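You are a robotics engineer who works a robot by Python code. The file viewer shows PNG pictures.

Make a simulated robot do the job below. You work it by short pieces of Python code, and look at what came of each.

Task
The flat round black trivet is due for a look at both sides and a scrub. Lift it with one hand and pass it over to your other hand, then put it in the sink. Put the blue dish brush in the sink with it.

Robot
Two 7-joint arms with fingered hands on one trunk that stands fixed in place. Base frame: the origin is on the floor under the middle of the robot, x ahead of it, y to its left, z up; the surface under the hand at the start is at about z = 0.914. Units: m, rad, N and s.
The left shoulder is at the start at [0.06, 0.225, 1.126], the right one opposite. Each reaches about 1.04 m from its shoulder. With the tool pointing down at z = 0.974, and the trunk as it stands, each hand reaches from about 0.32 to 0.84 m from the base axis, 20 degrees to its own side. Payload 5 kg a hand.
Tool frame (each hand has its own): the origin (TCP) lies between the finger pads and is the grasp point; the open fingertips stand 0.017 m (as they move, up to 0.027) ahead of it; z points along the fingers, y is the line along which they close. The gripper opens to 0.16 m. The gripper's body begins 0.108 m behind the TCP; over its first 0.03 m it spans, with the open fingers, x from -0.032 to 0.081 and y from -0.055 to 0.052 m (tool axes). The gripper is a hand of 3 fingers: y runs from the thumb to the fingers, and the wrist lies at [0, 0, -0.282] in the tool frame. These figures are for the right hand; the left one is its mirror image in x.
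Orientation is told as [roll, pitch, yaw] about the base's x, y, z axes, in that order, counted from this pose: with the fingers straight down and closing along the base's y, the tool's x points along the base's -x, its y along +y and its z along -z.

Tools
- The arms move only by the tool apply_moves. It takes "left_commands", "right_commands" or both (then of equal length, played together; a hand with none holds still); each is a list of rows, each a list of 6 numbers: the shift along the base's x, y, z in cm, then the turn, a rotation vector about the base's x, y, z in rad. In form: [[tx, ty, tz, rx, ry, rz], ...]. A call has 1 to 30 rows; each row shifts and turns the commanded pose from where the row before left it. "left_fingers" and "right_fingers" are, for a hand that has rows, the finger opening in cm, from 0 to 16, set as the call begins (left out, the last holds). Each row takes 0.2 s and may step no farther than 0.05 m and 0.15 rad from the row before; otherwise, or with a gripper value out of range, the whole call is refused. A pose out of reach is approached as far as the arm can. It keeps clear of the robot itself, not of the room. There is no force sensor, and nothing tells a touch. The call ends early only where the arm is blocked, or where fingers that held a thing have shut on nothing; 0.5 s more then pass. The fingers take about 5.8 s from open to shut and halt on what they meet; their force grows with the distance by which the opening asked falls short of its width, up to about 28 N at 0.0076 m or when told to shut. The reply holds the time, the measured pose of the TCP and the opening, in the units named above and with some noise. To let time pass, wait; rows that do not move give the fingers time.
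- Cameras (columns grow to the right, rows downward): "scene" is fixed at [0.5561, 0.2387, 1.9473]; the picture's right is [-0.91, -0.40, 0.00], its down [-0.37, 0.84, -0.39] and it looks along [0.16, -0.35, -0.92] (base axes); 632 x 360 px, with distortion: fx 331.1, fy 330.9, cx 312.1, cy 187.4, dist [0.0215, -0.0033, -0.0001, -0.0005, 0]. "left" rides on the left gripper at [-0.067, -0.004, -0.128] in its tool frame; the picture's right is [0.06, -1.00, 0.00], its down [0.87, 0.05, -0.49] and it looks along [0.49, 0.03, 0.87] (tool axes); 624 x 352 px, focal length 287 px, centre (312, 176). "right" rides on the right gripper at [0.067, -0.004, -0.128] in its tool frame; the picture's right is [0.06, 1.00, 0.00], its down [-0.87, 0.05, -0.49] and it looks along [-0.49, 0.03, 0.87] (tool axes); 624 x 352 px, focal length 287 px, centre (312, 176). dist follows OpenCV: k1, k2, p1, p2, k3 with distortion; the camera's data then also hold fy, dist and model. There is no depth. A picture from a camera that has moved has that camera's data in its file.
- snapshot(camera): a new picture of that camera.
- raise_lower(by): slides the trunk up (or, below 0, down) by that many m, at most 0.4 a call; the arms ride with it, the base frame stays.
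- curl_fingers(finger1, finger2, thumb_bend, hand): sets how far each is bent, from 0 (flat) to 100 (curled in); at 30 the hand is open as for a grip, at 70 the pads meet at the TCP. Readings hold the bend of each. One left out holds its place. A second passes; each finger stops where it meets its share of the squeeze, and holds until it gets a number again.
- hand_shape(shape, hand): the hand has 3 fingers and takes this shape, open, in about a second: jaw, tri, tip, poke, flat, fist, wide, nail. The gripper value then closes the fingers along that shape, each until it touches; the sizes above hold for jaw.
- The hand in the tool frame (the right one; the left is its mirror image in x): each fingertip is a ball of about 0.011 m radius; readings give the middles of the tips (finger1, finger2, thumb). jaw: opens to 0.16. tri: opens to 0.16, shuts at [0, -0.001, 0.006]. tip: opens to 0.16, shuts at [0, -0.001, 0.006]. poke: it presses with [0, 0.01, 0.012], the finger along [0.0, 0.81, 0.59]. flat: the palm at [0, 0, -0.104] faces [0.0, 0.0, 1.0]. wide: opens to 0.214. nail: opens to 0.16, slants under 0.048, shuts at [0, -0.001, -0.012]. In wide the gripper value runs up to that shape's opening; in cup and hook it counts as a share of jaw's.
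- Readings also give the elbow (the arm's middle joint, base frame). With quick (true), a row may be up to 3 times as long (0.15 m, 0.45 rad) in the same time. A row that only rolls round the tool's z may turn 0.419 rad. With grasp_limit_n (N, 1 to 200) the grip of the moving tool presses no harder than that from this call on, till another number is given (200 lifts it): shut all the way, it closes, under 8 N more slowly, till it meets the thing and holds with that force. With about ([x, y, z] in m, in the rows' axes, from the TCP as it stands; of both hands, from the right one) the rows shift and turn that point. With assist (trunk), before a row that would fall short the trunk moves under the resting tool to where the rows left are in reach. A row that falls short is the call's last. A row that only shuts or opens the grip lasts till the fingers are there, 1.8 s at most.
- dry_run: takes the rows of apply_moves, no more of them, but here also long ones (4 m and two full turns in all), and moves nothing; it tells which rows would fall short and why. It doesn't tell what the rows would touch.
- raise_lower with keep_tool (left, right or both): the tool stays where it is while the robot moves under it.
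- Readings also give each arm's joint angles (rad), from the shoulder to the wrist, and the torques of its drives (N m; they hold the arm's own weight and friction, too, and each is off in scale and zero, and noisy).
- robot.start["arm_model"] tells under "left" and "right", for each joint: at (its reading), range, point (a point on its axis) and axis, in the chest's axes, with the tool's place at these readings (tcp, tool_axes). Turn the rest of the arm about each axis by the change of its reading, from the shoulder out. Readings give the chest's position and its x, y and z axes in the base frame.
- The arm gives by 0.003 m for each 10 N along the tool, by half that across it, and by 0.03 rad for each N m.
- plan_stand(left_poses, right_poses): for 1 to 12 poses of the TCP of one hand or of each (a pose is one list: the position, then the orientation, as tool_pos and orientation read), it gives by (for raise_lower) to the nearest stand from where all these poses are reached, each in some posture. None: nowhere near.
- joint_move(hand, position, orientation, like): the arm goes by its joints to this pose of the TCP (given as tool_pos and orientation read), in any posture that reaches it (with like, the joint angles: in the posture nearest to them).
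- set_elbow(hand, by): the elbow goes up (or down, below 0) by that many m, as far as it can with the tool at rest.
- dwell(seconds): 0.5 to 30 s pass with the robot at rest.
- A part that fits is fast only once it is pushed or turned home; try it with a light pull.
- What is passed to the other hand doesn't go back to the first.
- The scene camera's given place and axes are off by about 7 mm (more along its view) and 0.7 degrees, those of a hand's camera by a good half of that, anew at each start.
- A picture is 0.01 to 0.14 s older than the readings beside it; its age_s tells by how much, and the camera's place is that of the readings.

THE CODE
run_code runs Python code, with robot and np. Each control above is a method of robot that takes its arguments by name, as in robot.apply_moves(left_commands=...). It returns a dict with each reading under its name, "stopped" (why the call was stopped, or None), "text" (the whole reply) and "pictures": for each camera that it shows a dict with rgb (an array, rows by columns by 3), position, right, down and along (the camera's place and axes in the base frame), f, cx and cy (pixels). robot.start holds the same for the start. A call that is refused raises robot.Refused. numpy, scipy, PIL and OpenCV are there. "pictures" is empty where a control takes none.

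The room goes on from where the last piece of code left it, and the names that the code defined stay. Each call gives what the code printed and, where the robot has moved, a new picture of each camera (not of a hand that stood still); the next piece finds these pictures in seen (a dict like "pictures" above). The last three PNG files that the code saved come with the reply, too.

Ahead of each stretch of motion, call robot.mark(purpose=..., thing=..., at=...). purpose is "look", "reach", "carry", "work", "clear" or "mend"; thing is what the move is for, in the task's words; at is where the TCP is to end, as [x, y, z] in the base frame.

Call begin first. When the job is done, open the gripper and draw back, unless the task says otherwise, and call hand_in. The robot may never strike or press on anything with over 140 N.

Request:
begin()

```text
The code runs in /workdir/runs/start0.
time_s: 0.0
left_tool_pos: [0.5108, 0.1505, 1.1628]
left_orientation: [0.002, -0.001, 0.0]
left_grip_width: 0.1599
left_shape: jaw
left_bend: [30.0, 30.0, 30.0]
left_fingertips: [[-0.0149, 0.0915, 0.0059], [0.0145, 0.0909, 0.0065], [0.0, -0.0923, 0.0047]]
left_joint angles: [-0.363, 0.269, 0.017, 1.709, -0.803, 1.567, 1.6]
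left_joint torques: [-5.42, -14.55, 3.33, -9.0, -0.12, -0.24, 0.05]
left_elbow: [0.1927, 0.3032, 1.4988]
right_tool_pos: [0.5497, -0.3003, 1.172]
right_orientation: [0.0, 0.0, 0.001]
right_grip_width: 0.16
right_shape: jaw
right_bend: [30.0, 30.0, 30.0]
right_fingertips: [[0.0147, 0.0912, 0.0074], [-0.0154, 0.09, 0.0072], [-0.0003, -0.0921, 0.0048]]
right_joint angles: [-0.161, 0.255, -0.096, 1.553, -0.824, 1.639, -1.922]
right_joint torques: [-6.63, -14.44, 3.87, -10.16, 0.1, 0.03, 0.03]
right_elbow: [0.1962, -0.3346, 1.4858]
trunk travel left (down, up): [-0.514, 0.076]
chest position: [0.0003, -0.0005, 1.1256]
chest axes: [[1.0, -0.0002, -0.0001], [0.0002, 1.0, 0.0], [0.0001, 0.0, 1.0]]
at 0 s; pictures: scene, right, left
```

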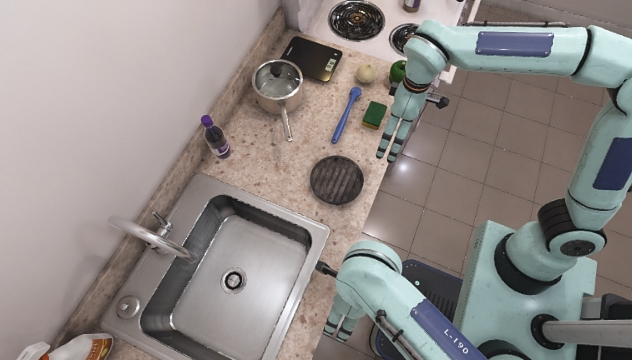

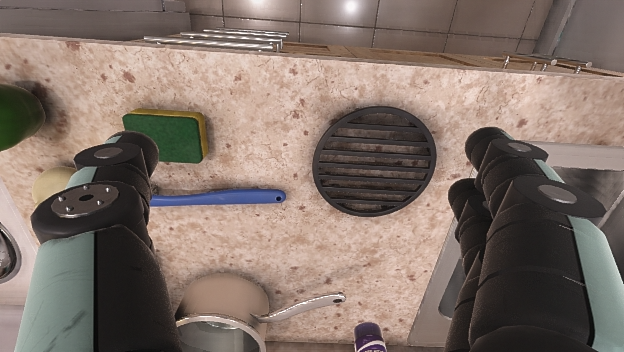

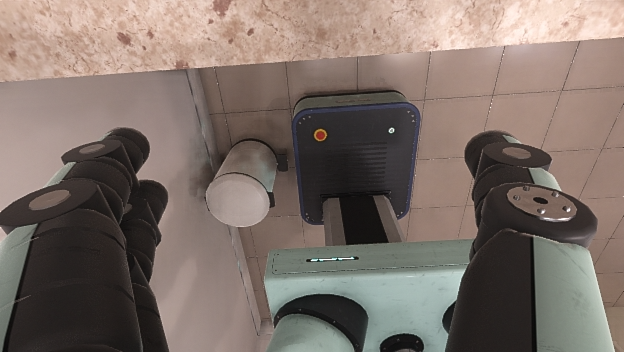

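```python
import cv2
from PIL import Image
S=robot.start
print(S.keys())
for k,p in S['pictures'].items():
    print(k,{a:(b if a!='rgb' else b.shape) for a,b in p.items()})
print(S['arm_model'])
def save(p,name,box=None,s=3):
    im=Image.fromarray(p['rgb'].astype('uint8'))
    if box: im=im.crop(box)
    im=im.resize((im.width*s,im.height*s),Image.LANCZOS); im.save(name)
save(S['pictures']['scene'],'a.png',(100,20,440,360),4)
save(S['pictures']['right'],'b.png',None,3)
```

```text
dict_keys(['stopped', 'text', 'time_s', 'left_tool_pos', 'left_orientation', 'left_grip_width', 'left_shape', 'left_bend', 'left_fingertips', 'left_joint angles', 'left_joint torques', 'left_elbow', 'right_tool_pos', 'right_orientation', 'right_grip_width', 'right_shape', 'right_bend', 'right_fingertips', 'right_joint angles', 'right_joint torques', 'right_elbow', 'trunk travel left (down, up)', 'chest position', 'chest axes', 'pictures', 'arm_model'])
scene {'position': array([0.5561, 0.2387, 1.9473]), 'right': array([-0.9147, -0.4042,  0.    ]), 'down': array([-0.3727,  0.8434, -0.3871]), 'along': array([ 0.1565, -0.3541, -0.922 ]), 'f': 331.1, 'cx': 312.1, 'cy': 187.4, 'fy': 330.9, 'dist': array([ 0.0215, -0.0033, -0.0001, -0.0005,  0.    ]), 'model': 'radial', 'age_s': 0.032, 'rgb': (360, 632, 3)}
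right {'position': array([ 0.4828, -0.3053,  1.3003]), 'right': array([-6.220e-02,  9.981e-01, -9.000e-04]), 'down': array([0.8687, 0.0546, 0.4922]), 'along': array([ 0.4914,  0.0298, -0.8705]), 'f': 286.8, 'cx': 312.0, 'cy': 176.0, 'age_s': 0.033, 'rgb': (352, 624, 3)}
left {'position': array([0.5779, 0.1456, 1.2908]), 'right': array([-6.28e-02, -9.98e-01,  3.00e-04]), 'down': array([-0.869 ,  0.0548,  0.4917]), 'along': array([-0.4908,  0.0306, -0.8708]), 'f': 286.8, 'cx': 312.0, 'cy': 176.0, 'age_s': 0.028, 'rgb': (352, 624, 3)}
{'left': {'at': [-0.36285, 0.26826, 0.01728, 1.70798, -0.80233, 1.56678, 1.59994], 'range': [[-2.25147, 2.25147], [-1.46608, 2.05949], [-2.56563, 2.56563], [0.03491, 2.56563], [-2.86234, 2.86234], [-2.86234, 2.86234], [-3.00197, 3.00197]], 'point': [[0.0599, 0.1663, -0.1603], [0.0599, 0.2248, 0.0001], [0.0898, 0.254, 0.1131], [0.1942, 0.3055, 0.372], [0.305, 0.261, 0.3789], [0.5099, 0.1513, 0.3181], [0.5099, 0.1512, 0.2481]], 'axis': [[-0.0001, 0.3429, 0.9394], [0.355, 0.8782, -0.3206], [-0.2477, -0.2423, -0.9381], [0.3706, 0.8709, -0.3228], [-0.853, 0.4566, 0.2529], [0.0253, 0.8656, 0.5001], [-0.0002, 0.0001, 1.0]], 'slides': [False, False, False, False, False, False, False], 'tcp': [0.51, 0.1512, 0.0364], 'tool_axes': [[-1.0, 0.0002, -0.0002], [0.0002, 1.0, -0.0001], [0.0002, -0.0001, -1.0]]}, 'right': {'at': [-0.16057, 0.25517, -0.09512, 1.55404, -0.82327, 1.63799, -1.92073], 'range': [[-2.25147, 2.25147], [-1.46608, 2.05949], [-2.56563, 2.56563], [0.03491, 2.56563], [-2.86234, 2.86234], [-2.86234, 2.86234], [-3.00197, 3.00197]], 'point': [[0.0599, -0.1662, -0.1603], [0.0599, -0.2248, 0.0001], [0.0899, -0.2602, 0.1113], [0.1975, -0.3373, 0.3624], [0.3163, -0.3332, 0.3758], [0.5494, -0.3001, 0.3279], [0.5494, -0.3001, 0.2578]], 'axis': [[0.0001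, 0.3429, -0.9394], [-0.1599, 0.9273, 0.3385], [0.249, -0.2939, 0.9228], [-0.0685, 0.9451, 0.3195], [0.9701, 0.1378, -0.1997], [0.2971, 0.8134, -0.5002], [0.0, 0.0, -1.0]], 'slides': [False, False, False, False, False, False, False], 'tcp': [0.5494, -0.3001, 0.0461], 'tool_axes': [[-1.0, 0.0002, 0.0], [0.0002, 1.0, 0.0], [0.0, 0.0, -1.0]]}}
at 0 s; pictures: a.png, b.png
```

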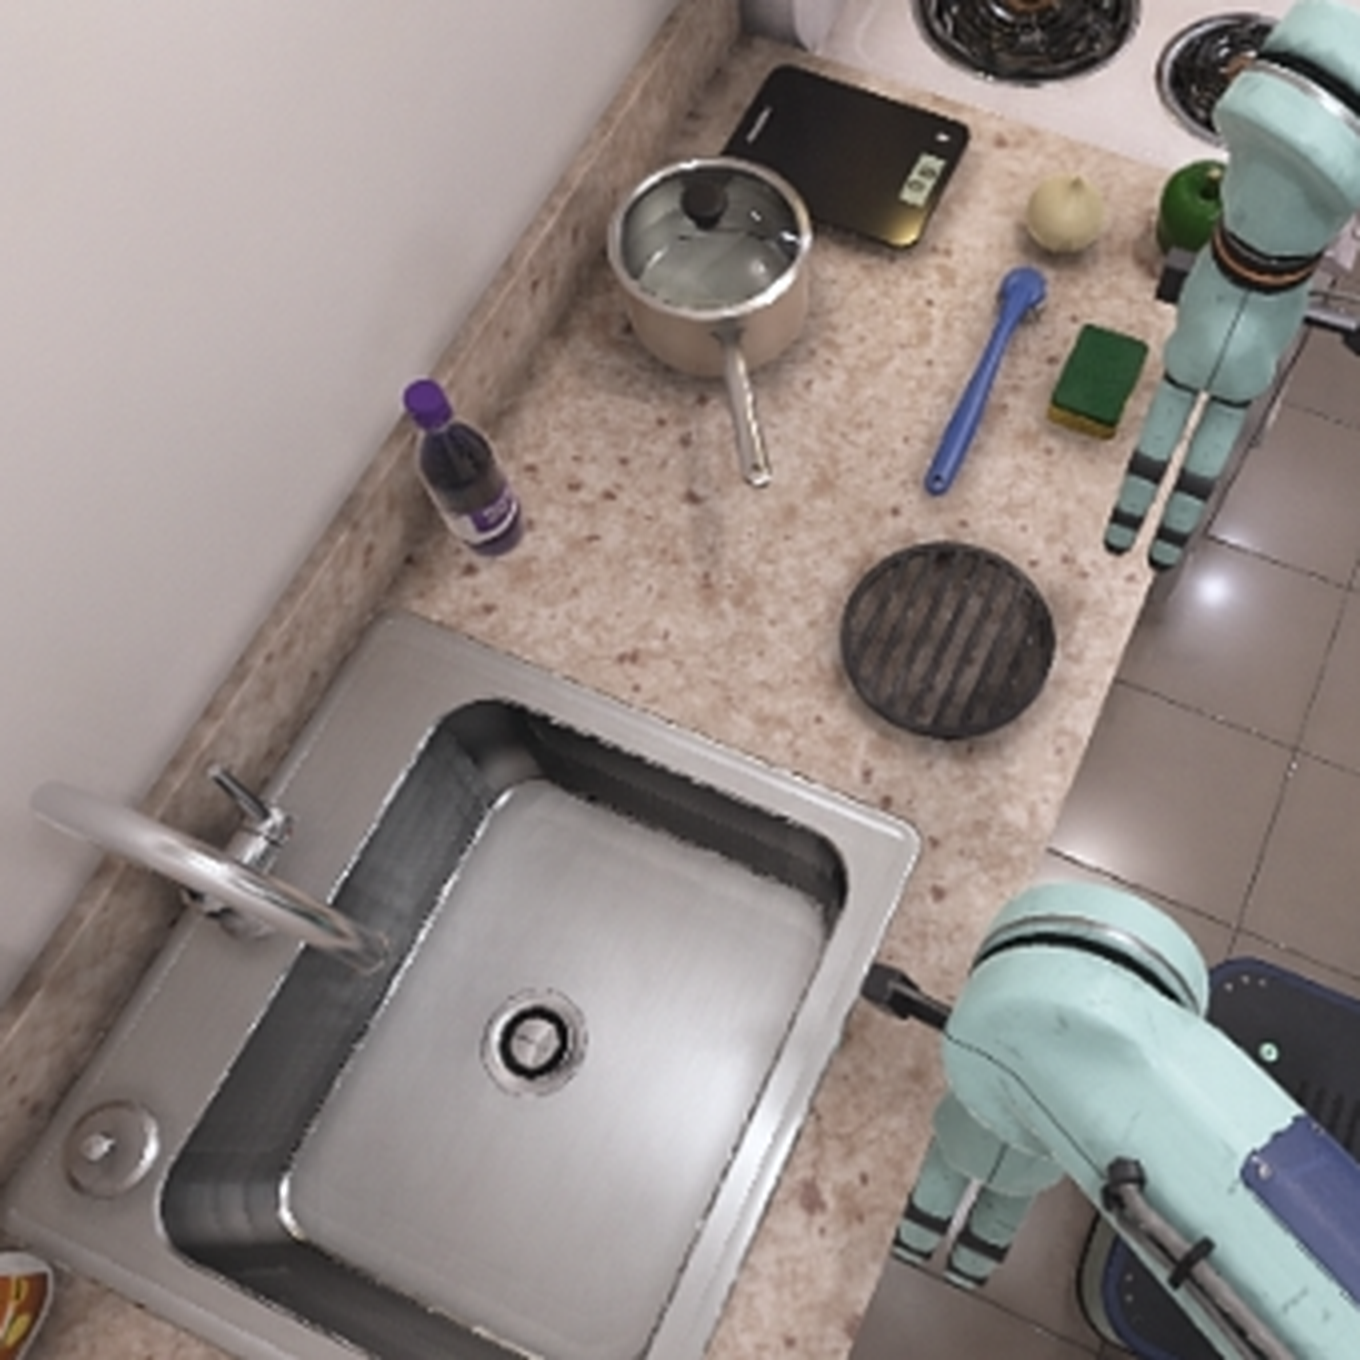

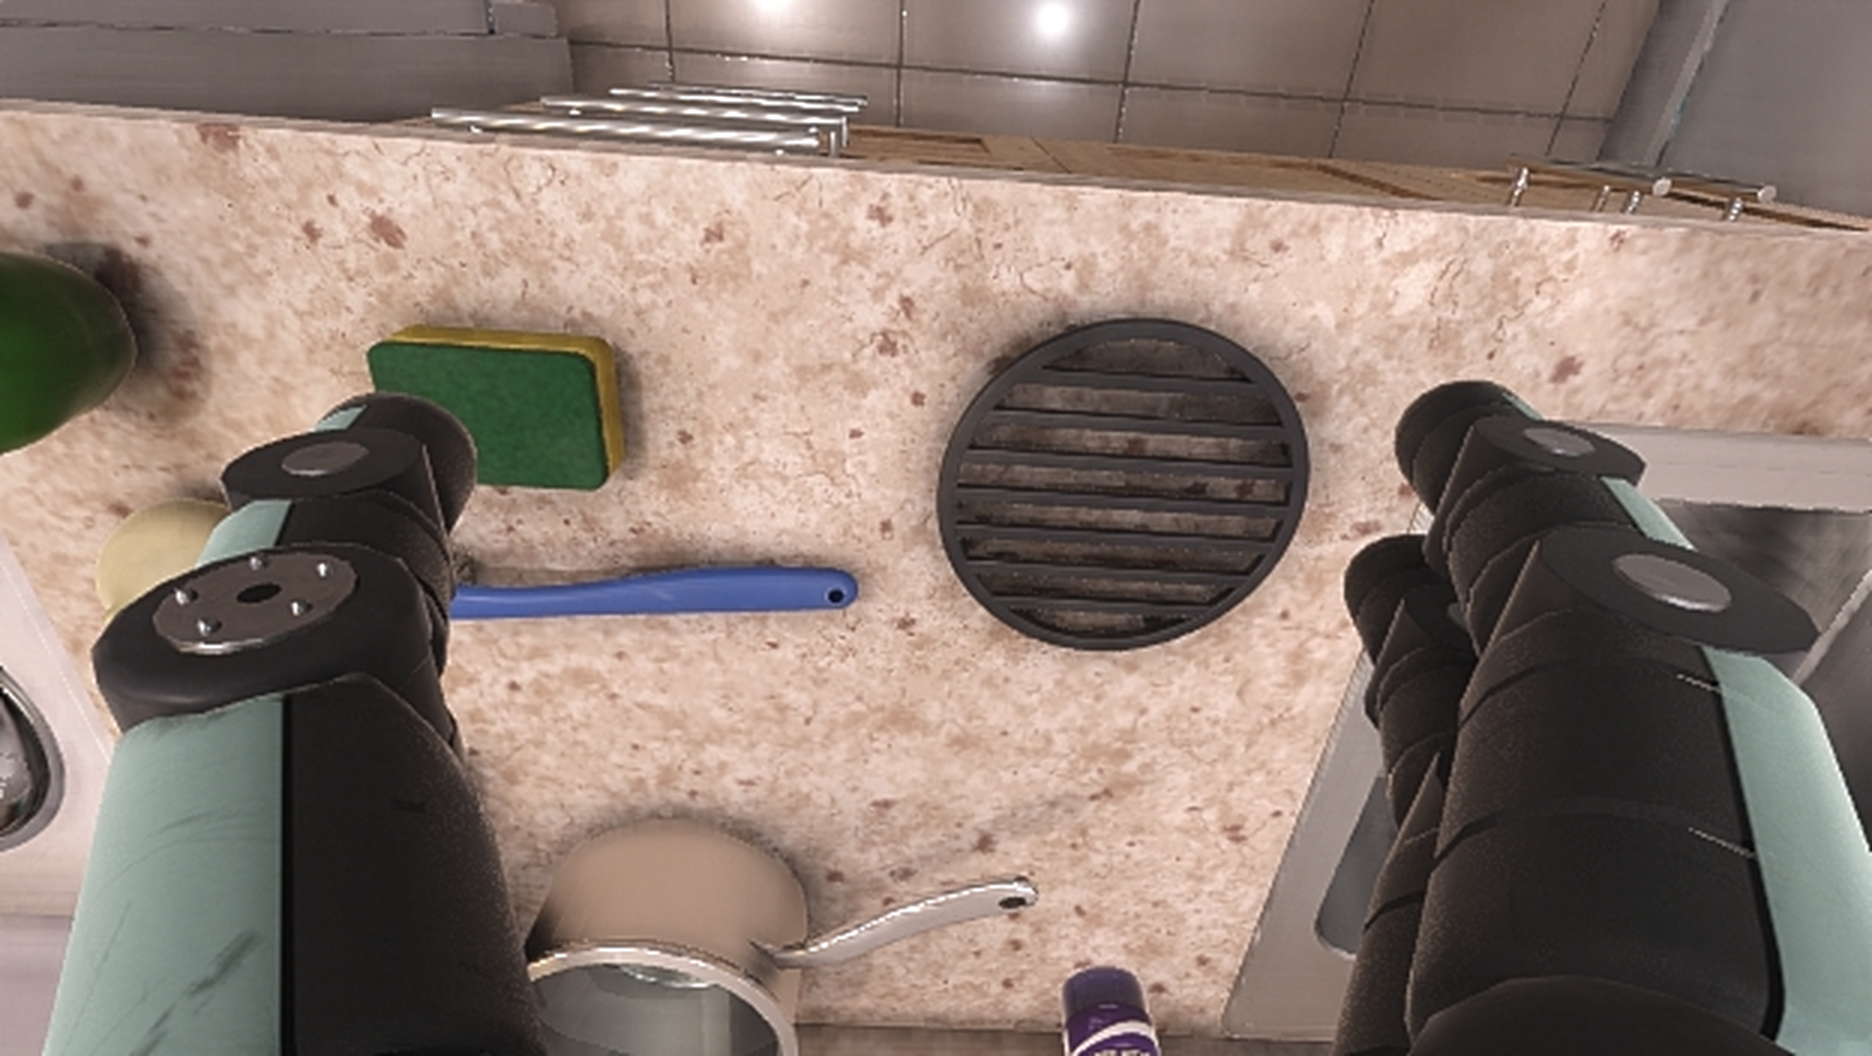

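```python
from scipy.spatial.transform import Rotation as Rot
from scipy.optimize import least_squares
np.set_printoptions(precision=4,suppress=True,linewidth=150)
def ray(p,u,v):
    if 'dist' in p:
        K=np.array([[p['f'],0,p['cx']],[0,p['fy'],p['cy']],[0,0,1]])
        x,y=cv2.undistortPoints(np.array([[[u,v]]],float),K,np.array(p['dist']))[0,0]
    else: x,y=(u-p['cx'])/p['f'],(v-p['cy'])/p['f']
    d=np.array(p['along'])+x*np.array(p['right'])+y*np.array(p['down'])
    return np.array(p['position']),d/np.linalg.norm(d)
def atz(p,u,v,z):
    o,d=ray(p,u,v); return o+d*(z-o[2])/d[2]
def proj(p,X):
    X=np.atleast_2d(X)-np.array(p['position'])
    c=np.stack([X@p['right'],X@p['down'],X@p['along']],1)
    K=np.array([[p['f'],0,p['cx']],[0,p.get('fy',p['f']),p['cy']],[0,0,1]])
    return cv2.projectPoints(c,np.zeros(3),np.zeros(3),K,np.array(p.get('dist',np.zeros(5)),float))[0][:,0]
def tri(*obs):
    A=np.zeros((3,3));b=np.zeros(3);R=[]
    for p,u,v in obs:
        o,d=ray(p,u,v);M=np.eye(3)-np.outer(d,d);A+=M;b+=M@o;R.append((o,M))
    X=np.linalg.solve(A,b);return X,[round(float(np.linalg.norm(M@(X-o))),4) for o,M in R]
sc=S['pictures']['scene'];rc=S['pictures']['right']
def A(u,v): return (100+u/4,20+v/4)
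print('brush hole',tri((sc,*A(938,482)),(rc,836/3,597/3)))
print('pan hole',tri((sc,*A(758,470)),(rc,1013/3,902/3)))
print('trivet c',tri((sc,*A(948,638)),(rc,1122/3,494/3)))
print('spot',tri((sc,*A(693,496)),(rc,988/3,845/3)))
for z in (0.914,0.93):
  print(z)
  for u,v in [(1140,318),(1308,470),(1105,650),(938,500)]: print(atz(rc,u/3,v/3,z))
  for u,v in [(948,541),(1056,640),(948,739),(840,640)]: print(' ',atz(sc,*A(u,v),z))
print('sink top')
for u,v in [(470,700),(850,850),(160,1230),(690,1340),(395,612),(920,830)]: print(atz(sc,*A(u,v),0.917))
for z in (0.78,0.74,0.70):
  print(z)
  for u,v in [(515,775),(830,900),(280,1210),(535,1042),(640,1345)]: print(atz(sc,*A(u,v),z))
print('edge',atz(sc,*A(1050,850),.914),atz(rc,400,62,.914))
save(rc,'a.png',(300,90,450,230),8)
save(sc,'b.png',(295,75,395,215),8)
```

```text
brush hole (array([ 0.7265, -0.3405,  0.9443]), [0.0002, 0.0002])
pan hole (array([ 0.8496, -0.2457,  1.0226]), [0.0014, 0.0014])
trivet c (array([ 0.6623, -0.2072,  0.941 ]), [0.0004, 0.0004])
spot (array([ 0.92  , -0.2471,  0.9291]), [0.002, 0.002])
0.914
[ 0.586  -0.2066  0.914 ]
[ 0.6563 -0.1097  0.914 ]
[ 0.7733 -0.1926  0.914 ]
[ 0.6845 -0.2921  0.914 ]
  [ 0.7009 -0.3062  0.914 ]
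  [ 0.5804 -0.2549  0.914 ]
  [ 0.6309 -0.1344  0.914 ]
  [ 0.7491 -0.1803  0.914 ]
0.93
[ 0.5817 -0.2107  0.93  ]
[ 0.6491 -0.1178  0.93  ]
[ 0.7613 -0.1973  0.93  ]
[ 0.6762 -0.2926  0.93  ]
  [ 0.6986 -0.2978  0.93  ]
  [ 0.58   -0.2472  0.93  ]
  [ 0.6297 -0.1287  0.93  ]
  [ 0.7462 -0.1739  0.93  ]
sink top
[ 1.0085 -0.0043  0.917 ]
[ 0.6667 -0.0146  0.917 ]
[1.0036 0.4362 0.917 ]
[0.6275 0.3483 0.917 ]
[ 1.108 -0.049  0.917]
[ 0.6219 -0.0524  0.917 ]
0.78
[0.9931 0.0115 0.78  ]
[0.6792 0.0006 0.78  ]
[0.9834 0.4117 0.78  ]
[0.8593 0.2136 0.78  ]
[0.6713 0.3817 0.78  ]
0.74
[1.0081 0.0037 0.74  ]
[ 0.6834 -0.0075  0.74  ]
[0.9981 0.4176 0.74  ]
[0.8697 0.2127 0.74  ]
[0.6753 0.3866 0.74  ]
0.7
[ 1.0231 -0.0041  0.7   ]
[ 0.6877 -0.0157  0.7   ]
[1.0127 0.4235 0.7   ]
[0.8801 0.2119 0.7   ]
[0.6792 0.3914 0.7   ]
edge [ 0.5207 -0.0801  0.914 ] [ 0.5288 -0.1914  0.914 ]
at 0 s; pictures: a.png, b.png
```

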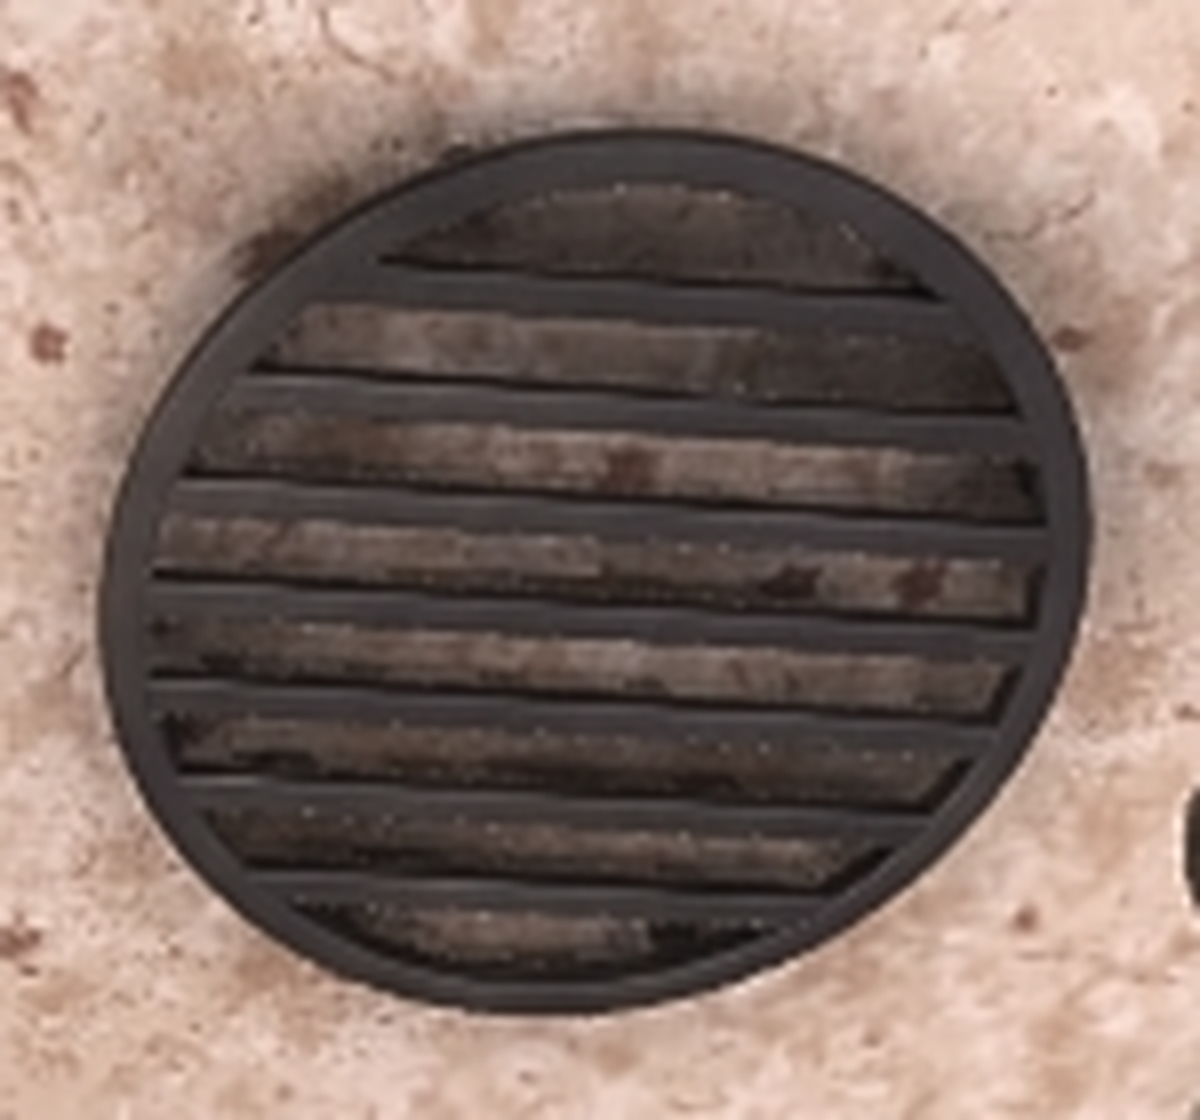

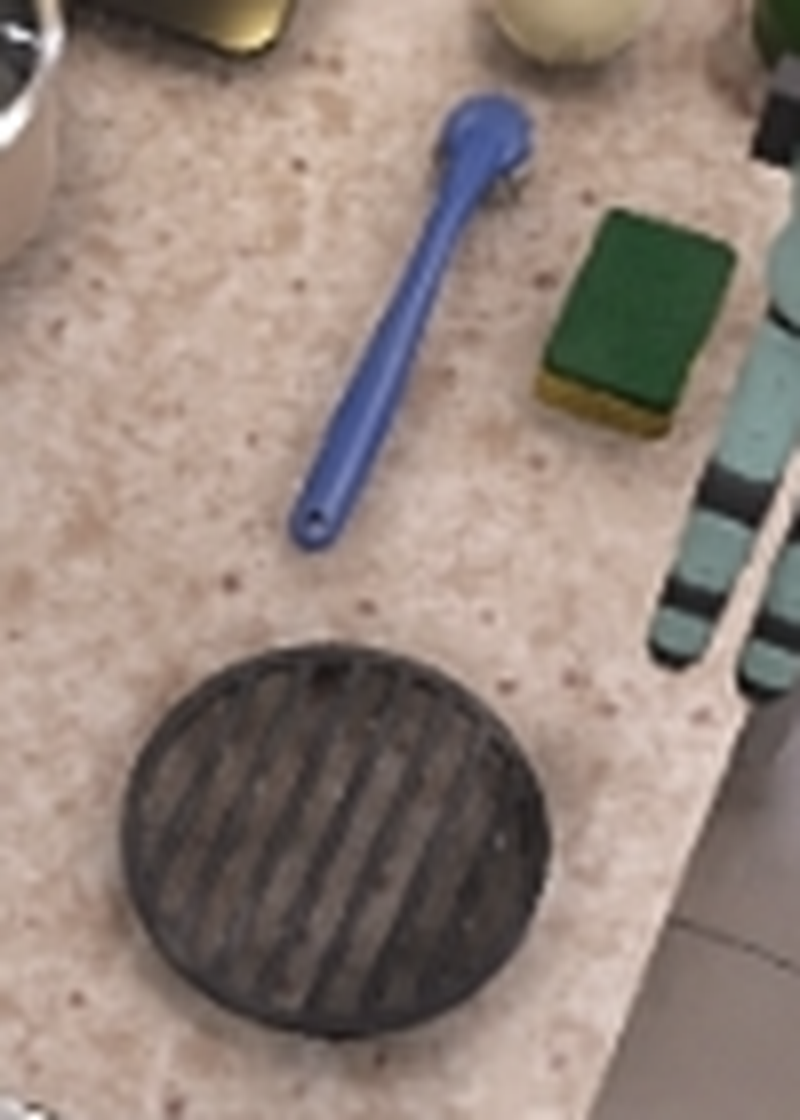

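```python
def avg(cam,n=5):
    ps=[]
    for i in range(n):
        r=robot.snapshot(camera=cam); ps.append(r['pictures'][cam])
    p=dict(ps[0]); p['rgb']=np.mean([q['rgb'].astype(float) for q in ps],0)
    for k in ('position','right','down','along'): p[k]=np.mean([q[k] for q in ps],0)
    return p
sc0=avg('scene');rc0=avg('right');lc0=avg('left',2)
def rect(p,z,x0,x1,y0,y1,res=0.0005):
    xs=np.arange(x1,x0,-res);ys=np.arange(y1,y0,-res)
    X,Y=np.meshgrid(xs,ys,indexing='ij')
    P=np.stack([X.ravel(),Y.ravel(),np.full(X.size,z)],1)-p['position']
    a=P@p['right']/(P@p['along']);b=P@p['down']/(P@p['along'])
    if 'dist' in p:
        k1,k2,p1,p2,k3=p['dist'];r2=a*a+b*b;g=1+k1*r2+k2*r2*r2
        a,b=a*g+2*p1*a*b+p2*(r2+2*a*a),b*g+p1*(r2+2*b*b)+2*p2*a*b
    u=(a*p['f']+p['cx']-0.5).reshape(X.shape).astype('f4');v=(b*p.get('fy',p['f'])+p['cy']-0.5).reshape(X.shape).astype('f4')
    return np.clip(cv2.remap(p['rgb'].astype('f4'),u,v,cv2.INTER_CUBIC),0,255).astype('uint8')
a=rect(sc0,.914,.5,.95,-.5,-.03,.0006);b=rect(rc0,.914,.5,.95,-.5,-.03,.0006)
Image.fromarray(np.hstack([a,b])).save('a.png')
ga=cv2.cvtColor(a,cv2.COLOR_RGB2GRAY).astype('f4');gb=cv2.GaussianBlur(cv2.cvtColor(b,cv2.COLOR_RGB2GRAY).astype('f4'),(0,0),2.5)
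for (x,y) in [(.58,-.33),(.65,-.35),(.57,-.11),(.8,-.3),(.82,-.2),(.79,-.11)]:
    i=int((.95-x)/.0006);j=int((-.03-y)/.0006);h=42;s=34
    m=cv2.matchTemplate(ga[i-h-s:i+h+s,j-h-s:j+h+s],gb[i-h:i+h,j-h:j+h],cv2.TM_CCOEFF_NORMED)
    k=np.unravel_index(m.argmax(),m.shape);print(x,y,'scene-right',-(k[0]-s)*.0006,-(k[1]-s)*.0006,m.max())
def outline(p,c,z,r0=.075,r1=.11,n=90):
    g=p['rgb'].astype('f4').mean(2);out=[]
    for t in np.linspace(0,2*np.pi,n,endpoint=False):
        rs=np.arange(r0,r1,.0002)
        uv=proj(p,np.stack([c[0]+rs*np.cos(t),c[1]+rs*np.sin(t),rs*0+z],1))-0.5
        val=cv2.remap(g,uv[None,:,0].astype('f4'),uv[None,:,1].astype('f4'),cv2.INTER_CUBIC)[0]
        d=np.gradient(cv2.GaussianBlur(val[None],(0,0),2)[0]);k=d.argmax();out.append([c[0]+rs[k]*np.cos(t),c[1]+rs[k]*np.sin(t)])
    out=np.array(out)
    f=least_squares(lambda q:np.hypot(*(out-q[:2]).T)-q[2],[*c,.09],loss='soft_l1',f_scale=.0005)
    return f.x,np.median(abs(f.fun))
for z in (.92,.925,.93):
    print(z,outline(rc0,(.672,-.204),z,.08),outline(sc0,(.664,-.213),z,.08))
```

```text
0.58 -0.33 scene-right -0.015 0.019799999999999998 0.49889824
0.65 -0.35 scene-right -0.0072 -0.010799999999999999 0.90848446
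0.57 -0.11 scene-right -0.0084 -0.009 0.9648419
0.8 -0.3 scene-right -0.0072 -0.009 0.953026
0.82 -0.2 scene-right -0.0078 -0.0084 0.9699656
0.79 -0.11 scene-right -0.0078 -0.0078 0.9649018
0.92 (array([ 0.677 , -0.2011,  0.0926]), np.float64(0.0004316552782922464)) (array([ 0.6654, -0.2167,  0.0917]), np.float64(0.00042134306057190624))
0.925 (array([ 0.6744, -0.2025,  0.0914]), np.float64(0.00037162467274123867)) (array([ 0.665 , -0.2144,  0.0912]), np.float64(0.00044910905723728745))
0.93 (array([ 0.6719, -0.2038,  0.0902]), np.float64(0.00036280727083385506)) (array([ 0.6645, -0.2122,  0.0908]), np.float64(0.0004803668003964187))
at 0 s; pictures: a.png
```

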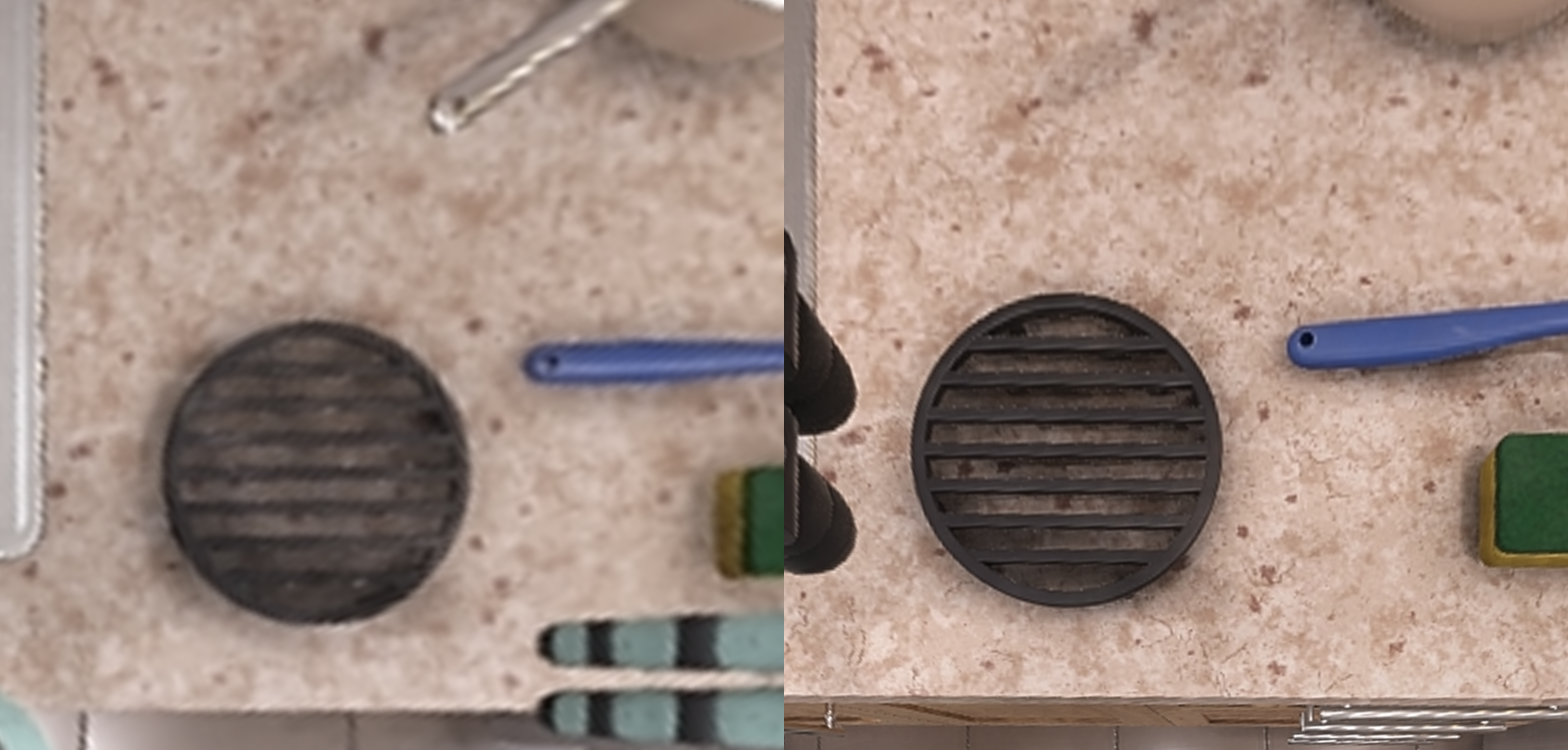

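```python
R0=Rot.from_matrix(np.diag([-1.,1,-1]))
def E(seq,*a): return Rot.from_euler(seq,a if len(a)>1 else a[0],degrees=True)
def pose(r,h): return np.array(r[h+'_tool_pos']),Rot.from_euler('xyz',r[h+'_orientation'])
def rows_of(ps):
    return [[*map(float,(b[0]-a[0])*100),*map(float,(b[1]*a[1].inv()).as_rotvec())] for a,b in zip(ps[:-1],ps[1:])]
def P(p,R): return (np.array(p,float),R)
I=Rot.identity()
last=robot.snapshot(camera='scene')
for ry,ly in [(0,90),(0,-90),(45,-45),(-45,45),(45,135),(-90,0),(90,0)]:
    H=np.array([.56,0,1.2])
    RR=E('x',90)*E('z',ry);RL=E('x',-90)*E('z',ly)
    pr=[pose(last,'right'),P([.671,-.205,.916],I),P([.671,-.205,1.03],I),P(H,RR),P(H,RR),P(H-[0,.1,0],RR),P(H-[0,.2,0],RR),P(H-[0,.2,0],RR)]
    l0=pose(last,'left')
    pl=[l0,l0,l0,P(H+[0,.12,0],RL),P(H+[0,-.03,0],RL),P(H+[0,-.03,0],RL),P([.72,.3,1.05],E('z',ly)),P([.79,.3,.75],E('z',ly))]
    try:
        r=robot.dry_run(left_commands=rows_of(pl),right_commands=rows_of(pr));print(ry,ly,r['text'],'\n')
    except robot.Refused as e: print(ry,ly,'refused',e)
```

```text
Traceback (most recent call last):
  File "code4", line 13, in <module>
    pr=[pose(last,'right'),P([.671,-.205,.916],I),P([.671,-.205,1.03],I),P(H,RR),P(H,RR),P(H-[0,.1,0],RR),P(H-[0,.2,0],RR),P(H-[0,.2,0],RR)]
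        ~~~~^^^^^^^^^^^^^^
  File "code4", line 4, in pose
    def pose(r,h): return np.array(r[h+'_tool_pos']),Rot.from_euler('xyz',r[h+'_orientation'])
                                   ~^^^^^^^^^^^^^^^
KeyError: 'right_tool_pos'
at 0 s; pictures: none, as the robot has not moved
```

```python
last=S
for ry,ly in [(0,90),(0,-90),(45,-45),(-45,45),(45,135),(-90,0),(90,0)]:
    H=np.array([.56,0,1.2])
    RR=E('x',90)*E('z',ry);RL=E('x',-90)*E('z',ly)
    pr=[pose(last,'right'),P([.671,-.205,.916],I),P([.671,-.205,1.03],I),P(H,RR),P(H,RR),P(H-[0,.1,0],RR),P(H-[0,.2,0],RR),P(H-[0,.2,0],RR)]
    l0=pose(last,'left')
    pl=[l0,l0,l0,P(H+[0,.12,0],RL),P(H+[0,-.03,0],RL),P(H+[0,-.03,0],RL),P([.72,.3,1.05],E('z',ly)),P([.79,.3,.75],E('z',ly))]
    try:
        r=robot.dry_run(left_commands=rows_of(pl),right_commands=rows_of(pr));print(ry,ly,r['text'],'\n')
    except robot.Refused as e: print(ry,ly,'refused',e)
```

```text
0 90 every row is in reach
left fingertips at the last pose, as now bent (base frame): [[0.698, 0.316, 0.743], [0.698, 0.286, 0.743], [0.881, 0.301, 0.744]]
right fingertips at the last pose, as now bent (base frame): [[0.545, -0.193, 1.29], [0.575, -0.193, 1.29], [0.56, -0.195, 1.108]] 

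0 -90 every row is in reach
left fingertips at the last pose, as now bent (base frame): [[0.88, 0.286, 0.743], [0.88, 0.316, 0.743], [0.697, 0.301, 0.744]]
right fingertips at the last pose, as now bent (base frame): [[0.545, -0.193, 1.29], [0.575, -0.193, 1.29], [0.56, -0.195, 1.108]] 

45 -45 every row is in reach
left fingertips at the last pose, as now bent (base frame): [[0.864, 0.354, 0.743], [0.843, 0.376, 0.743], [0.724, 0.236, 0.744]]
right fingertips at the last pose, as now bent (base frame): [[0.486, -0.193, 1.253], [0.507, -0.193, 1.274], [0.625, -0.195, 1.135]] 

-45 45 every row is in reach
left fingertips at the last pose, as now bent (base frame): [[0.736, 0.376, 0.743], [0.714, 0.354, 0.743], [0.854, 0.236, 0.744]]
right fingertips at the last pose, as now bent (base frame): [[0.613, -0.193, 1.274], [0.634, -0.193, 1.253], [0.495, -0.195, 1.135]] 

45 135 every row is in reach
left fingertips at the last pose, as now bent (base frame): [[0.714, 0.247, 0.743], [0.736, 0.226, 0.743], [0.854, 0.366, 0.744]]
right fingertips at the last pose, as now bent (base frame): [[0.486, -0.193, 1.253], [0.507, -0.193, 1.274], [0.625, -0.195, 1.135]] 

-90 0 every row is in reach
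left fingertips at the last pose, as now bent (base frame): [[0.804, 0.392, 0.743], [0.774, 0.392, 0.743], [0.789, 0.209, 0.744]]
right fingertips at the last pose, as now bent (base frame): [[0.65, -0.193, 1.215], [0.65, -0.193, 1.185], [0.468, -0.195, 1.2]] 

90 0 every row is in reach
left fingertips at the last pose, as now bent (base frame): [[0.804, 0.392, 0.743], [0.774, 0.392, 0.743], [0.789, 0.209, 0.744]]
right fingertips at the last pose, as now bent (base frame): [[0.47, -0.193, 1.185], [0.47, -0.193, 1.215], [0.652, -0.195, 1.2]]
at 0 s; pictures: scene
```

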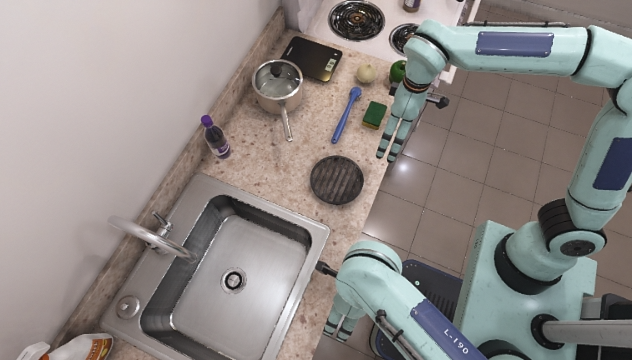

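```python
from scipy.spatial.transform import Slerp
from scipy.ndimage import gaussian_filter1d
cmd={h:pose(S,h) for h in ('left','right')}
cmd={h:(cmd[h][0],I) for h in cmd}
def dense(ps,v,w,blend):
    d=[max(np.linalg.norm(b[0]-a[0])/v,(b[1]*a[1].inv()).magnitude()/w,1e-3) for a,b in zip(ps[:-1],ps[1:])]
    t=np.r_[0,np.cumsum(d)];T=t[-1];s=np.linspace(0,T,600)
    X=np.stack([np.interp(s,t,[p[0][k] for p in ps]) for k in range(3)],1)
    rv=(Slerp(t,Rot.concatenate([p[1] for p in ps]))(np.clip(s,0,T))*ps[0][1].inv()).as_rotvec()
    Y=np.hstack([X,rv])
    if len(ps)>2 and blend>0:
        Z=np.vstack([2*Y[0]-Y[:0:-1],Y,2*Y[-1]-Y[-2::-1]])
        Y=gaussian_filter1d(Z,min(blend/T*600,140),axis=0)[599:1199]
    return Y,T
def plan(v=.04,w=.12,blend=.7,ramp=2.,**wp):
    D={h:dense([cmd[h]]+ps,v,w,blend) for h,ps in wp.items()}
    T=max(d[1] for d in D.values());rp=min(ramp,T);n=max(1,int(np.ceil(T+rp)))
    tt=np.linspace(0,T+rp,2001);vel=np.clip(np.minimum(tt,T+rp-tt)/rp,0,1);s=np.cumsum(vel);s/=s[-1]
    u=np.interp(np.arange(1,n+1)/n,tt/tt[-1],s);out={}
    for h,(Y,_) in D.items():
        Q=np.stack([np.interp(u,np.linspace(0,1,600),Y[:,k]) for k in range(6)],1)
        out[h]=[(q[:3],Rot.from_rotvec(q[3:])*cmd[h][1]) for q in Q]
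    return out
def show(r,hs=('left','right')):
    print('t',r['time_s'],'stopped',r['stopped'],'chest',r['chest position'])
    for h in hs:
        print(h,{k:r[h+'_'+k] for k in ('tool_pos','orientation','grip_width','bend','fingertips','joint angles','joint torques','elbow')})
def go(pl,dry=False,**kw):
    global last
    a={h+'_commands':rows_of([cmd[h]]+ps) for h,ps in pl.items()}
    if dry:
        r=robot.dry_run(**a);print(len(list(a.values())[0]),'rows:',r['text']);return r
    r=robot.apply_moves(**a,**kw);last=r
    for h,ps in pl.items(): cmd[h]=ps[-1] if not r['stopped'] else pose(r,h)
    show(r,list(pl));return r
RG=E('z',-45)
pl=plan(right=[P([.670,-.206,.985],RG)])
go(pl,dry=True)
robot.mark(purpose='reach',thing='flat round black trivet',at=[.670,-.206,.917])
r=robot.hand_shape(shape='wide',hand='right');show(r,['right'])
r=go(pl)
```

```text
9 rows: every row is in reach
right fingertips at the last pose, as now bent (base frame): [[0.723, -0.132, 0.978], [0.744, -0.153, 0.978], [0.605, -0.271, 0.98]]
t 0.9 stopped None chest [0.0003, -0.0005, 1.1256]
right {'tool_pos': [0.5498, -0.3001, 1.172], 'orientation': [0.0, 0.0, 0.001], 'grip_width': 0.2123, 'bend': [8.0, 8.0, 0.0], 'fingertips': [[0.0153, 0.1183, -0.0114], [-0.0152, 0.1175, -0.0113], [-0.0008, -0.1192, -0.0156]], 'joint angles': [-0.161, 0.255, -0.096, 1.553, -0.824, 1.639, -1.922], 'joint torques': [-6.64, -14.55, 3.8, -10.07, 0.11, -0.04, 0.06], 'elbow': [0.1962, -0.3346, 1.4858]}
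t 3.2 stopped None chest [0.0002, -0.0005, 1.1256]
right {'tool_pos': [0.6698, -0.2078, 0.9856], 'orientation': [0.002, 0.001, -0.782], 'grip_width': 0.212, 'bend': [9.0, 9.0, 0.0], 'fingertips': [[0.0146, 0.1166, -0.0105], [-0.0149, 0.1173, -0.011], [-0.0008, -0.1192, -0.0156]], 'joint angles': [-0.211, 0.719, -0.171, 1.407, -0.616, 1.255, -0.922], 'joint torques': [-9.25, -22.33, 3.04, -9.41, 0.17, -0.07, 0.06], 'elbow': [0.3465, -0.2688, 1.4072]}
at 3 s; pictures: scene, right
```

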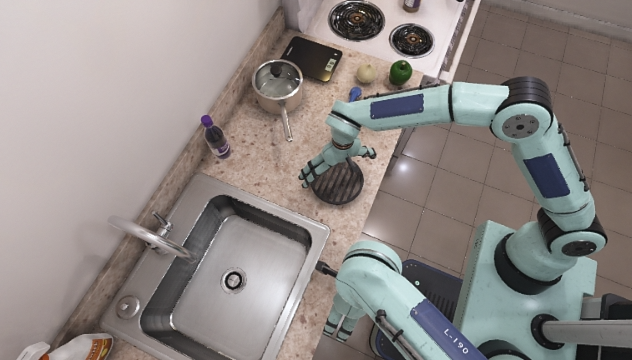

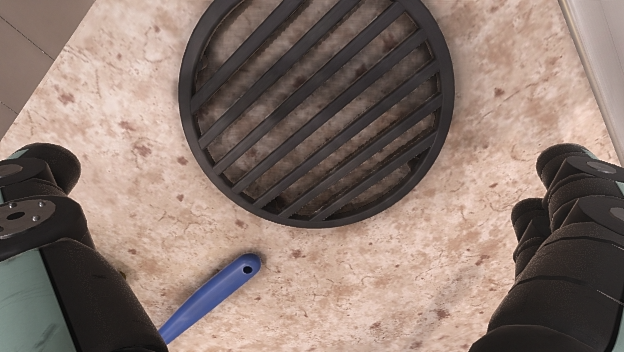

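```python
rc1=avg('right',4)
a=rect(rc0,.914,.5,.85,-.42,-.03,.0005);b=rect(rc1,.914,.5,.85,-.42,-.03,.0005)
Image.fromarray(np.hstack([a,b])).save('a.png')
ga=cv2.cvtColor(a,cv2.COLOR_RGB2GRAY).astype('f4');gb=cv2.GaussianBlur(cv2.cvtColor(b,cv2.COLOR_RGB2GRAY).astype('f4'),(0,0),1.)
M=[]
for x in np.arange(.55,.83,.03):
  for y in np.arange(-.38,-.06,.03):
    if np.hypot(x-.675,y+.203)<.115: continue
    i=int((.85-x)/.0005);j=int((-.03-y)/.0005);h=28;s=20
    if min(i,j)<h+s: continue
    m=cv2.matchTemplate(ga[i-h-s:i+h+s,j-h-s:j+h+s],gb[i-h:i+h,j-h:j+h],cv2.TM_CCOEFF_NORMED)
    k=np.unravel_index(m.argmax(),m.shape)
    if .8<m.max()<.9999 and 0<k[0]<2*s and 0<k[1]<2*s:
        f=lambda l,c,r_:(l-r_)/(2*(l-2*c+r_))
        di=k[0]-s+f(*m[k[0]-1:k[0]+2,k[1]]);dj=k[1]-s+f(*m[k[0],k[1]-1:k[1]+2])
        X1=np.array([x,y,.914]);X0=X1+[-di*.0005,-dj*.0005,0]
        M.append((proj(rc0,X0)[0],proj(rc1,X1)[0]))
        print(X1,X0-X1,round(m.max(),2),tri((rc0,*M[-1][0]),(rc1,*M[-1][1])))
def corr(p,q):
    B=np.stack([p['right'],p['down'],p['along']],1);B2=B@Rot.from_rotvec(q[3:6]).as_matrix()
    o=dict(p);o['position']=p['position']+B@q[:3];o['right'],o['down'],o['along']=B2.T;return o
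def res(q):
    c0,c1=corr(rc0,q),corr(rc1,q);z=.914+q[6]
    e=[(atz(c0,*m0,z)-atz(c1,*m1,z))[:2]/.001 for m0,m1 in M]
    return np.r_[np.ravel(e),q[:3]/.003,q[3:6]/.005,q[6]/.002]
f=least_squares(res,np.zeros(7),x_scale=.001);qR=f.x;print(qR,np.std(f.fun))
for z in (.925,.93,.935):
    print(z,outline(corr(rc0,qR),(.671,-.205),z,.08),outline(corr(rc1,qR),(.671,-.205),z,.08),outline(rc1,(.671,-.205),z,.08))
save(rc1,'b.png',None,3)
```

```text
[ 0.55  -0.35   0.914] [0.0039 0.0016 0.    ] 0.92 (array([ 0.5522, -0.3473,  0.9179]), [0.0012, 0.0012])
[ 0.55  -0.32   0.914] [0.0037 0.0013 0.    ] 0.9 (array([ 0.5522, -0.3179,  0.9177]), [0.0011, 0.0011])
[ 0.58  -0.35   0.914] [0.0038 0.0016 0.    ] 0.92 (array([ 0.5817, -0.3474,  0.9178]), [0.0012, 0.0012])
[ 0.58  -0.32   0.914] [0.0038 0.0014 0.    ] 0.93 (array([ 0.5817, -0.3179,  0.9178]), [0.0012, 0.0012])
[ 0.61  -0.38   0.914] [0.0039 0.0019 0.    ] 0.98 (array([ 0.6113, -0.3768,  0.918 ]), [0.0013, 0.0013])
[ 0.61  -0.35   0.914] [0.0038 0.0015 0.    ] 0.95 (array([ 0.6113, -0.3475,  0.9177]), [0.0013, 0.0013])
[ 0.61  -0.32   0.914] [0.0037 0.0014 0.    ] 0.92 (array([ 0.6113, -0.3179,  0.9178]), [0.0013, 0.0013])
[ 0.64  -0.38   0.914] [0.0038 0.0019 0.    ] 0.9 (array([ 0.6408, -0.3768,  0.9179]), [0.0013, 0.0013])
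[ 0.64  -0.35   0.914] [0.0038 0.0016 0.    ] 0.88 (array([ 0.6409, -0.3475,  0.9178]), [0.0014, 0.0014])
[ 0.64  -0.32   0.914] [0.0037 0.0013 0.    ] 0.95 (array([ 0.6409, -0.3181,  0.9176]), [0.0014, 0.0014])
[ 0.67  -0.38   0.914] [0.0039 0.0019 0.    ] 0.97 (array([ 0.6704, -0.3769,  0.9179]), [0.0014, 0.0014])
[ 0.67  -0.35   0.914] [0.0038 0.0016 0.    ] 0.94 (array([ 0.6705, -0.3476,  0.9177]), [0.0014, 0.0014])
[ 0.67  -0.32   0.914] [0.0037 0.0014 0.    ] 0.85 (array([ 0.6705, -0.3181,  0.9176]), [0.0014, 0.0014])
[ 0.7   -0.38   0.914] [0.0037 0.002  0.    ] 0.95 (array([ 0.7   , -0.377 ,  0.9178]), [0.0014, 0.0014])
[ 0.7   -0.35   0.914] [0.0038 0.0016 0.    ] 0.92 (array([ 0.7001, -0.3477,  0.9175]), [0.0015, 0.0015])
[ 0.7   -0.32   0.914] [0.0038 0.0013 0.    ] 0.96 (array([ 0.7002, -0.3183,  0.9173]), [0.0015, 0.0015])
[ 0.73  -0.38   0.914] [0.0041 0.0018 0.    ] 0.88 (array([ 0.7298, -0.3772,  0.9177]), [0.0016, 0.0016])
[ 0.73  -0.32   0.914] [0.0039 0.0009 0.    ] 0.93 (array([ 0.7303, -0.3188,  0.9166]), [0.0016, 0.0016])
[ 0.76  -0.38   0.914] [0.0052 0.0021 0.    ] 0.97 (array([ 0.7595, -0.3768,  0.9183]), [0.0021, 0.0021])
[ 0.76  -0.35   0.914] [0.0043 0.0015 0.    ] 0.94 (array([ 0.7598, -0.348 ,  0.9173]), [0.0017, 0.0017])
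[ 0.76  -0.32   0.914] [0.0041 0.0014 0.    ] 0.97 (array([ 0.7598, -0.3184,  0.9171]), [0.0016, 0.0016])
[ 0.76  -0.29   0.914] [0.0041 0.0012 0.    ] 0.95 (array([ 0.76  , -0.2889,  0.9168]), [0.0016, 0.0016])
[ 0.76  -0.11   0.914] [0.0044 0.0013 0.    ] 0.9 (array([ 0.7597, -0.1108,  0.9174]), [0.0017, 0.0017])
[ 0.76  -0.08   0.914] [0.0044 0.0014 0.    ] 0.96 (array([ 0.758 , -0.0823,  0.9199]), [0.0017, 0.0017])
[ 0.79  -0.38   0.914] [0.0039 0.0018 0.    ] 0.95 (array([ 0.7892, -0.3774,  0.9173]), [0.0016, 0.0016])
[ 0.79  -0.35   0.914] [0.0042 0.0016 0.    ] 0.91 (array([ 0.7895, -0.348 ,  0.9171]), [0.0017, 0.0017])
[ 0.79  -0.32   0.914] [0.0042 0.0014 0.    ] 0.9 (array([ 0.7898, -0.3186,  0.9168]), [0.0017, 0.0017])
[ 0.79  -0.29   0.914] [0.0044 0.0011 0.    ] 0.85 (array([ 0.7903, -0.2891,  0.9163]), [0.0017, 0.0017])
[ 0.79  -0.26   0.914] [0.0044 0.0012 0.    ] 0.88 (array([ 0.7904, -0.2594,  0.9162]), [0.0017, 0.0017])
[ 0.79  -0.23   0.914] [0.0043 0.0011 0.    ] 0.86 (array([ 0.7906, -0.2296,  0.9159]), [0.0017, 0.0017])
[ 0.79  -0.2    0.914] [0.0045 0.0011 0.    ] 0.86 (array([ 0.791 , -0.1998,  0.9155]), [0.0018, 0.0018])
[ 0.79  -0.17   0.914] [0.0044 0.001  0.    ] 0.92 (array([ 0.7915, -0.1698,  0.9148]), [0.0017, 0.0017])
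[ 0.79  -0.14   0.914] [0.0045 0.001  0.    ] 0.82 (array([ 0.7924, -0.1396,  0.9138]), [0.0017, 0.0017])
[ 0.79  -0.11   0.914] [0.0047 0.0012 0.    ] 0.82 (array([ 0.7935, -0.109 ,  0.9126]), [0.0018, 0.0018])
[ 0.79  -0.08   0.914] [0.0045 0.0015 0.    ] 0.84 (array([ 0.7948, -0.0778,  0.911 ]), [0.0017, 0.0017])
[ 0.82  -0.38   0.914] [0.0042 0.0018 0.    ] 0.9 (array([ 0.8191, -0.3775,  0.9172]), [0.0017, 0.0017])
[ 0.82  -0.35   0.914] [0.0042 0.0017 0.    ] 0.88 (array([ 0.8193, -0.3481,  0.917 ]), [0.0017, 0.0017])
[ 0.82  -0.32   0.914] [0.0045 0.0015 0.    ] 0.9 (array([ 0.8198, -0.3186,  0.9167]), [0.0018, 0.0018])
[ 0.82  -0.29   0.914] [0.0044 0.0013 0.    ] 0.93 (array([ 0.8201, -0.289 ,  0.9163]), [0.0017, 0.0017])
[ 0.82  -0.26   0.914] [0.0045 0.0012 0.    ] 0.93 (array([ 0.8207, -0.2595,  0.9157]), [0.0017, 0.0017])
[ 0.82  -0.23   0.914] [0.0046 0.0011 0.    ] 0.93 (array([ 0.8212, -0.2297,  0.9152]), [0.0017, 0.0017])
[ 0.82  -0.2    0.914] [0.0048 0.001  0.    ] 0.94 (array([ 0.822 , -0.1998,  0.9145]), [0.0018, 0.0018])
[ 0.82  -0.17   0.914] [0.0048 0.0012 0.    ] 0.94 (array([ 0.8226, -0.1696,  0.9139]), [0.0018, 0.0018])
[ 0.82  -0.14   0.914] [0.005  0.0012 0.    ] 0.9 (array([ 0.824 , -0.1392,  0.9125]), [0.0018, 0.0018])
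[ 0.0017 -0.0019 -0.0014  0.005   0.0041  0.0018 -0.0002] 0.24048976588040716
0.925 (array([ 0.6697, -0.1992,  0.0913]), np.float64(0.0002985771412963578)) (array([ 0.6699, -0.202 ,  0.0918]), np.float64(0.0004562790391691579)) (array([ 0.6708, -0.2066,  0.0917]), np.float64(0.0005414042423910748))
0.93 (array([ 0.6672, -0.2006,  0.0901]), np.float64(0.0002814477375832694)) (array([ 0.6686, -0.201 ,  0.0893]), np.float64(0.0004925351421018326)) (array([ 0.6695, -0.2056,  0.0892]), np.float64(0.0005692652128794634))
0.935 (array([ 0.6647, -0.2019,  0.0889]), np.float64(0.0003153276043812575)) (array([ 0.6673, -0.2001,  0.0868]), np.float64(0.00040635177511357673)) (array([ 0.6682, -0.2046,  0.0867]), np.float64(0.0005775821927842748))
at 3 s; pictures: a.png, b.png
```

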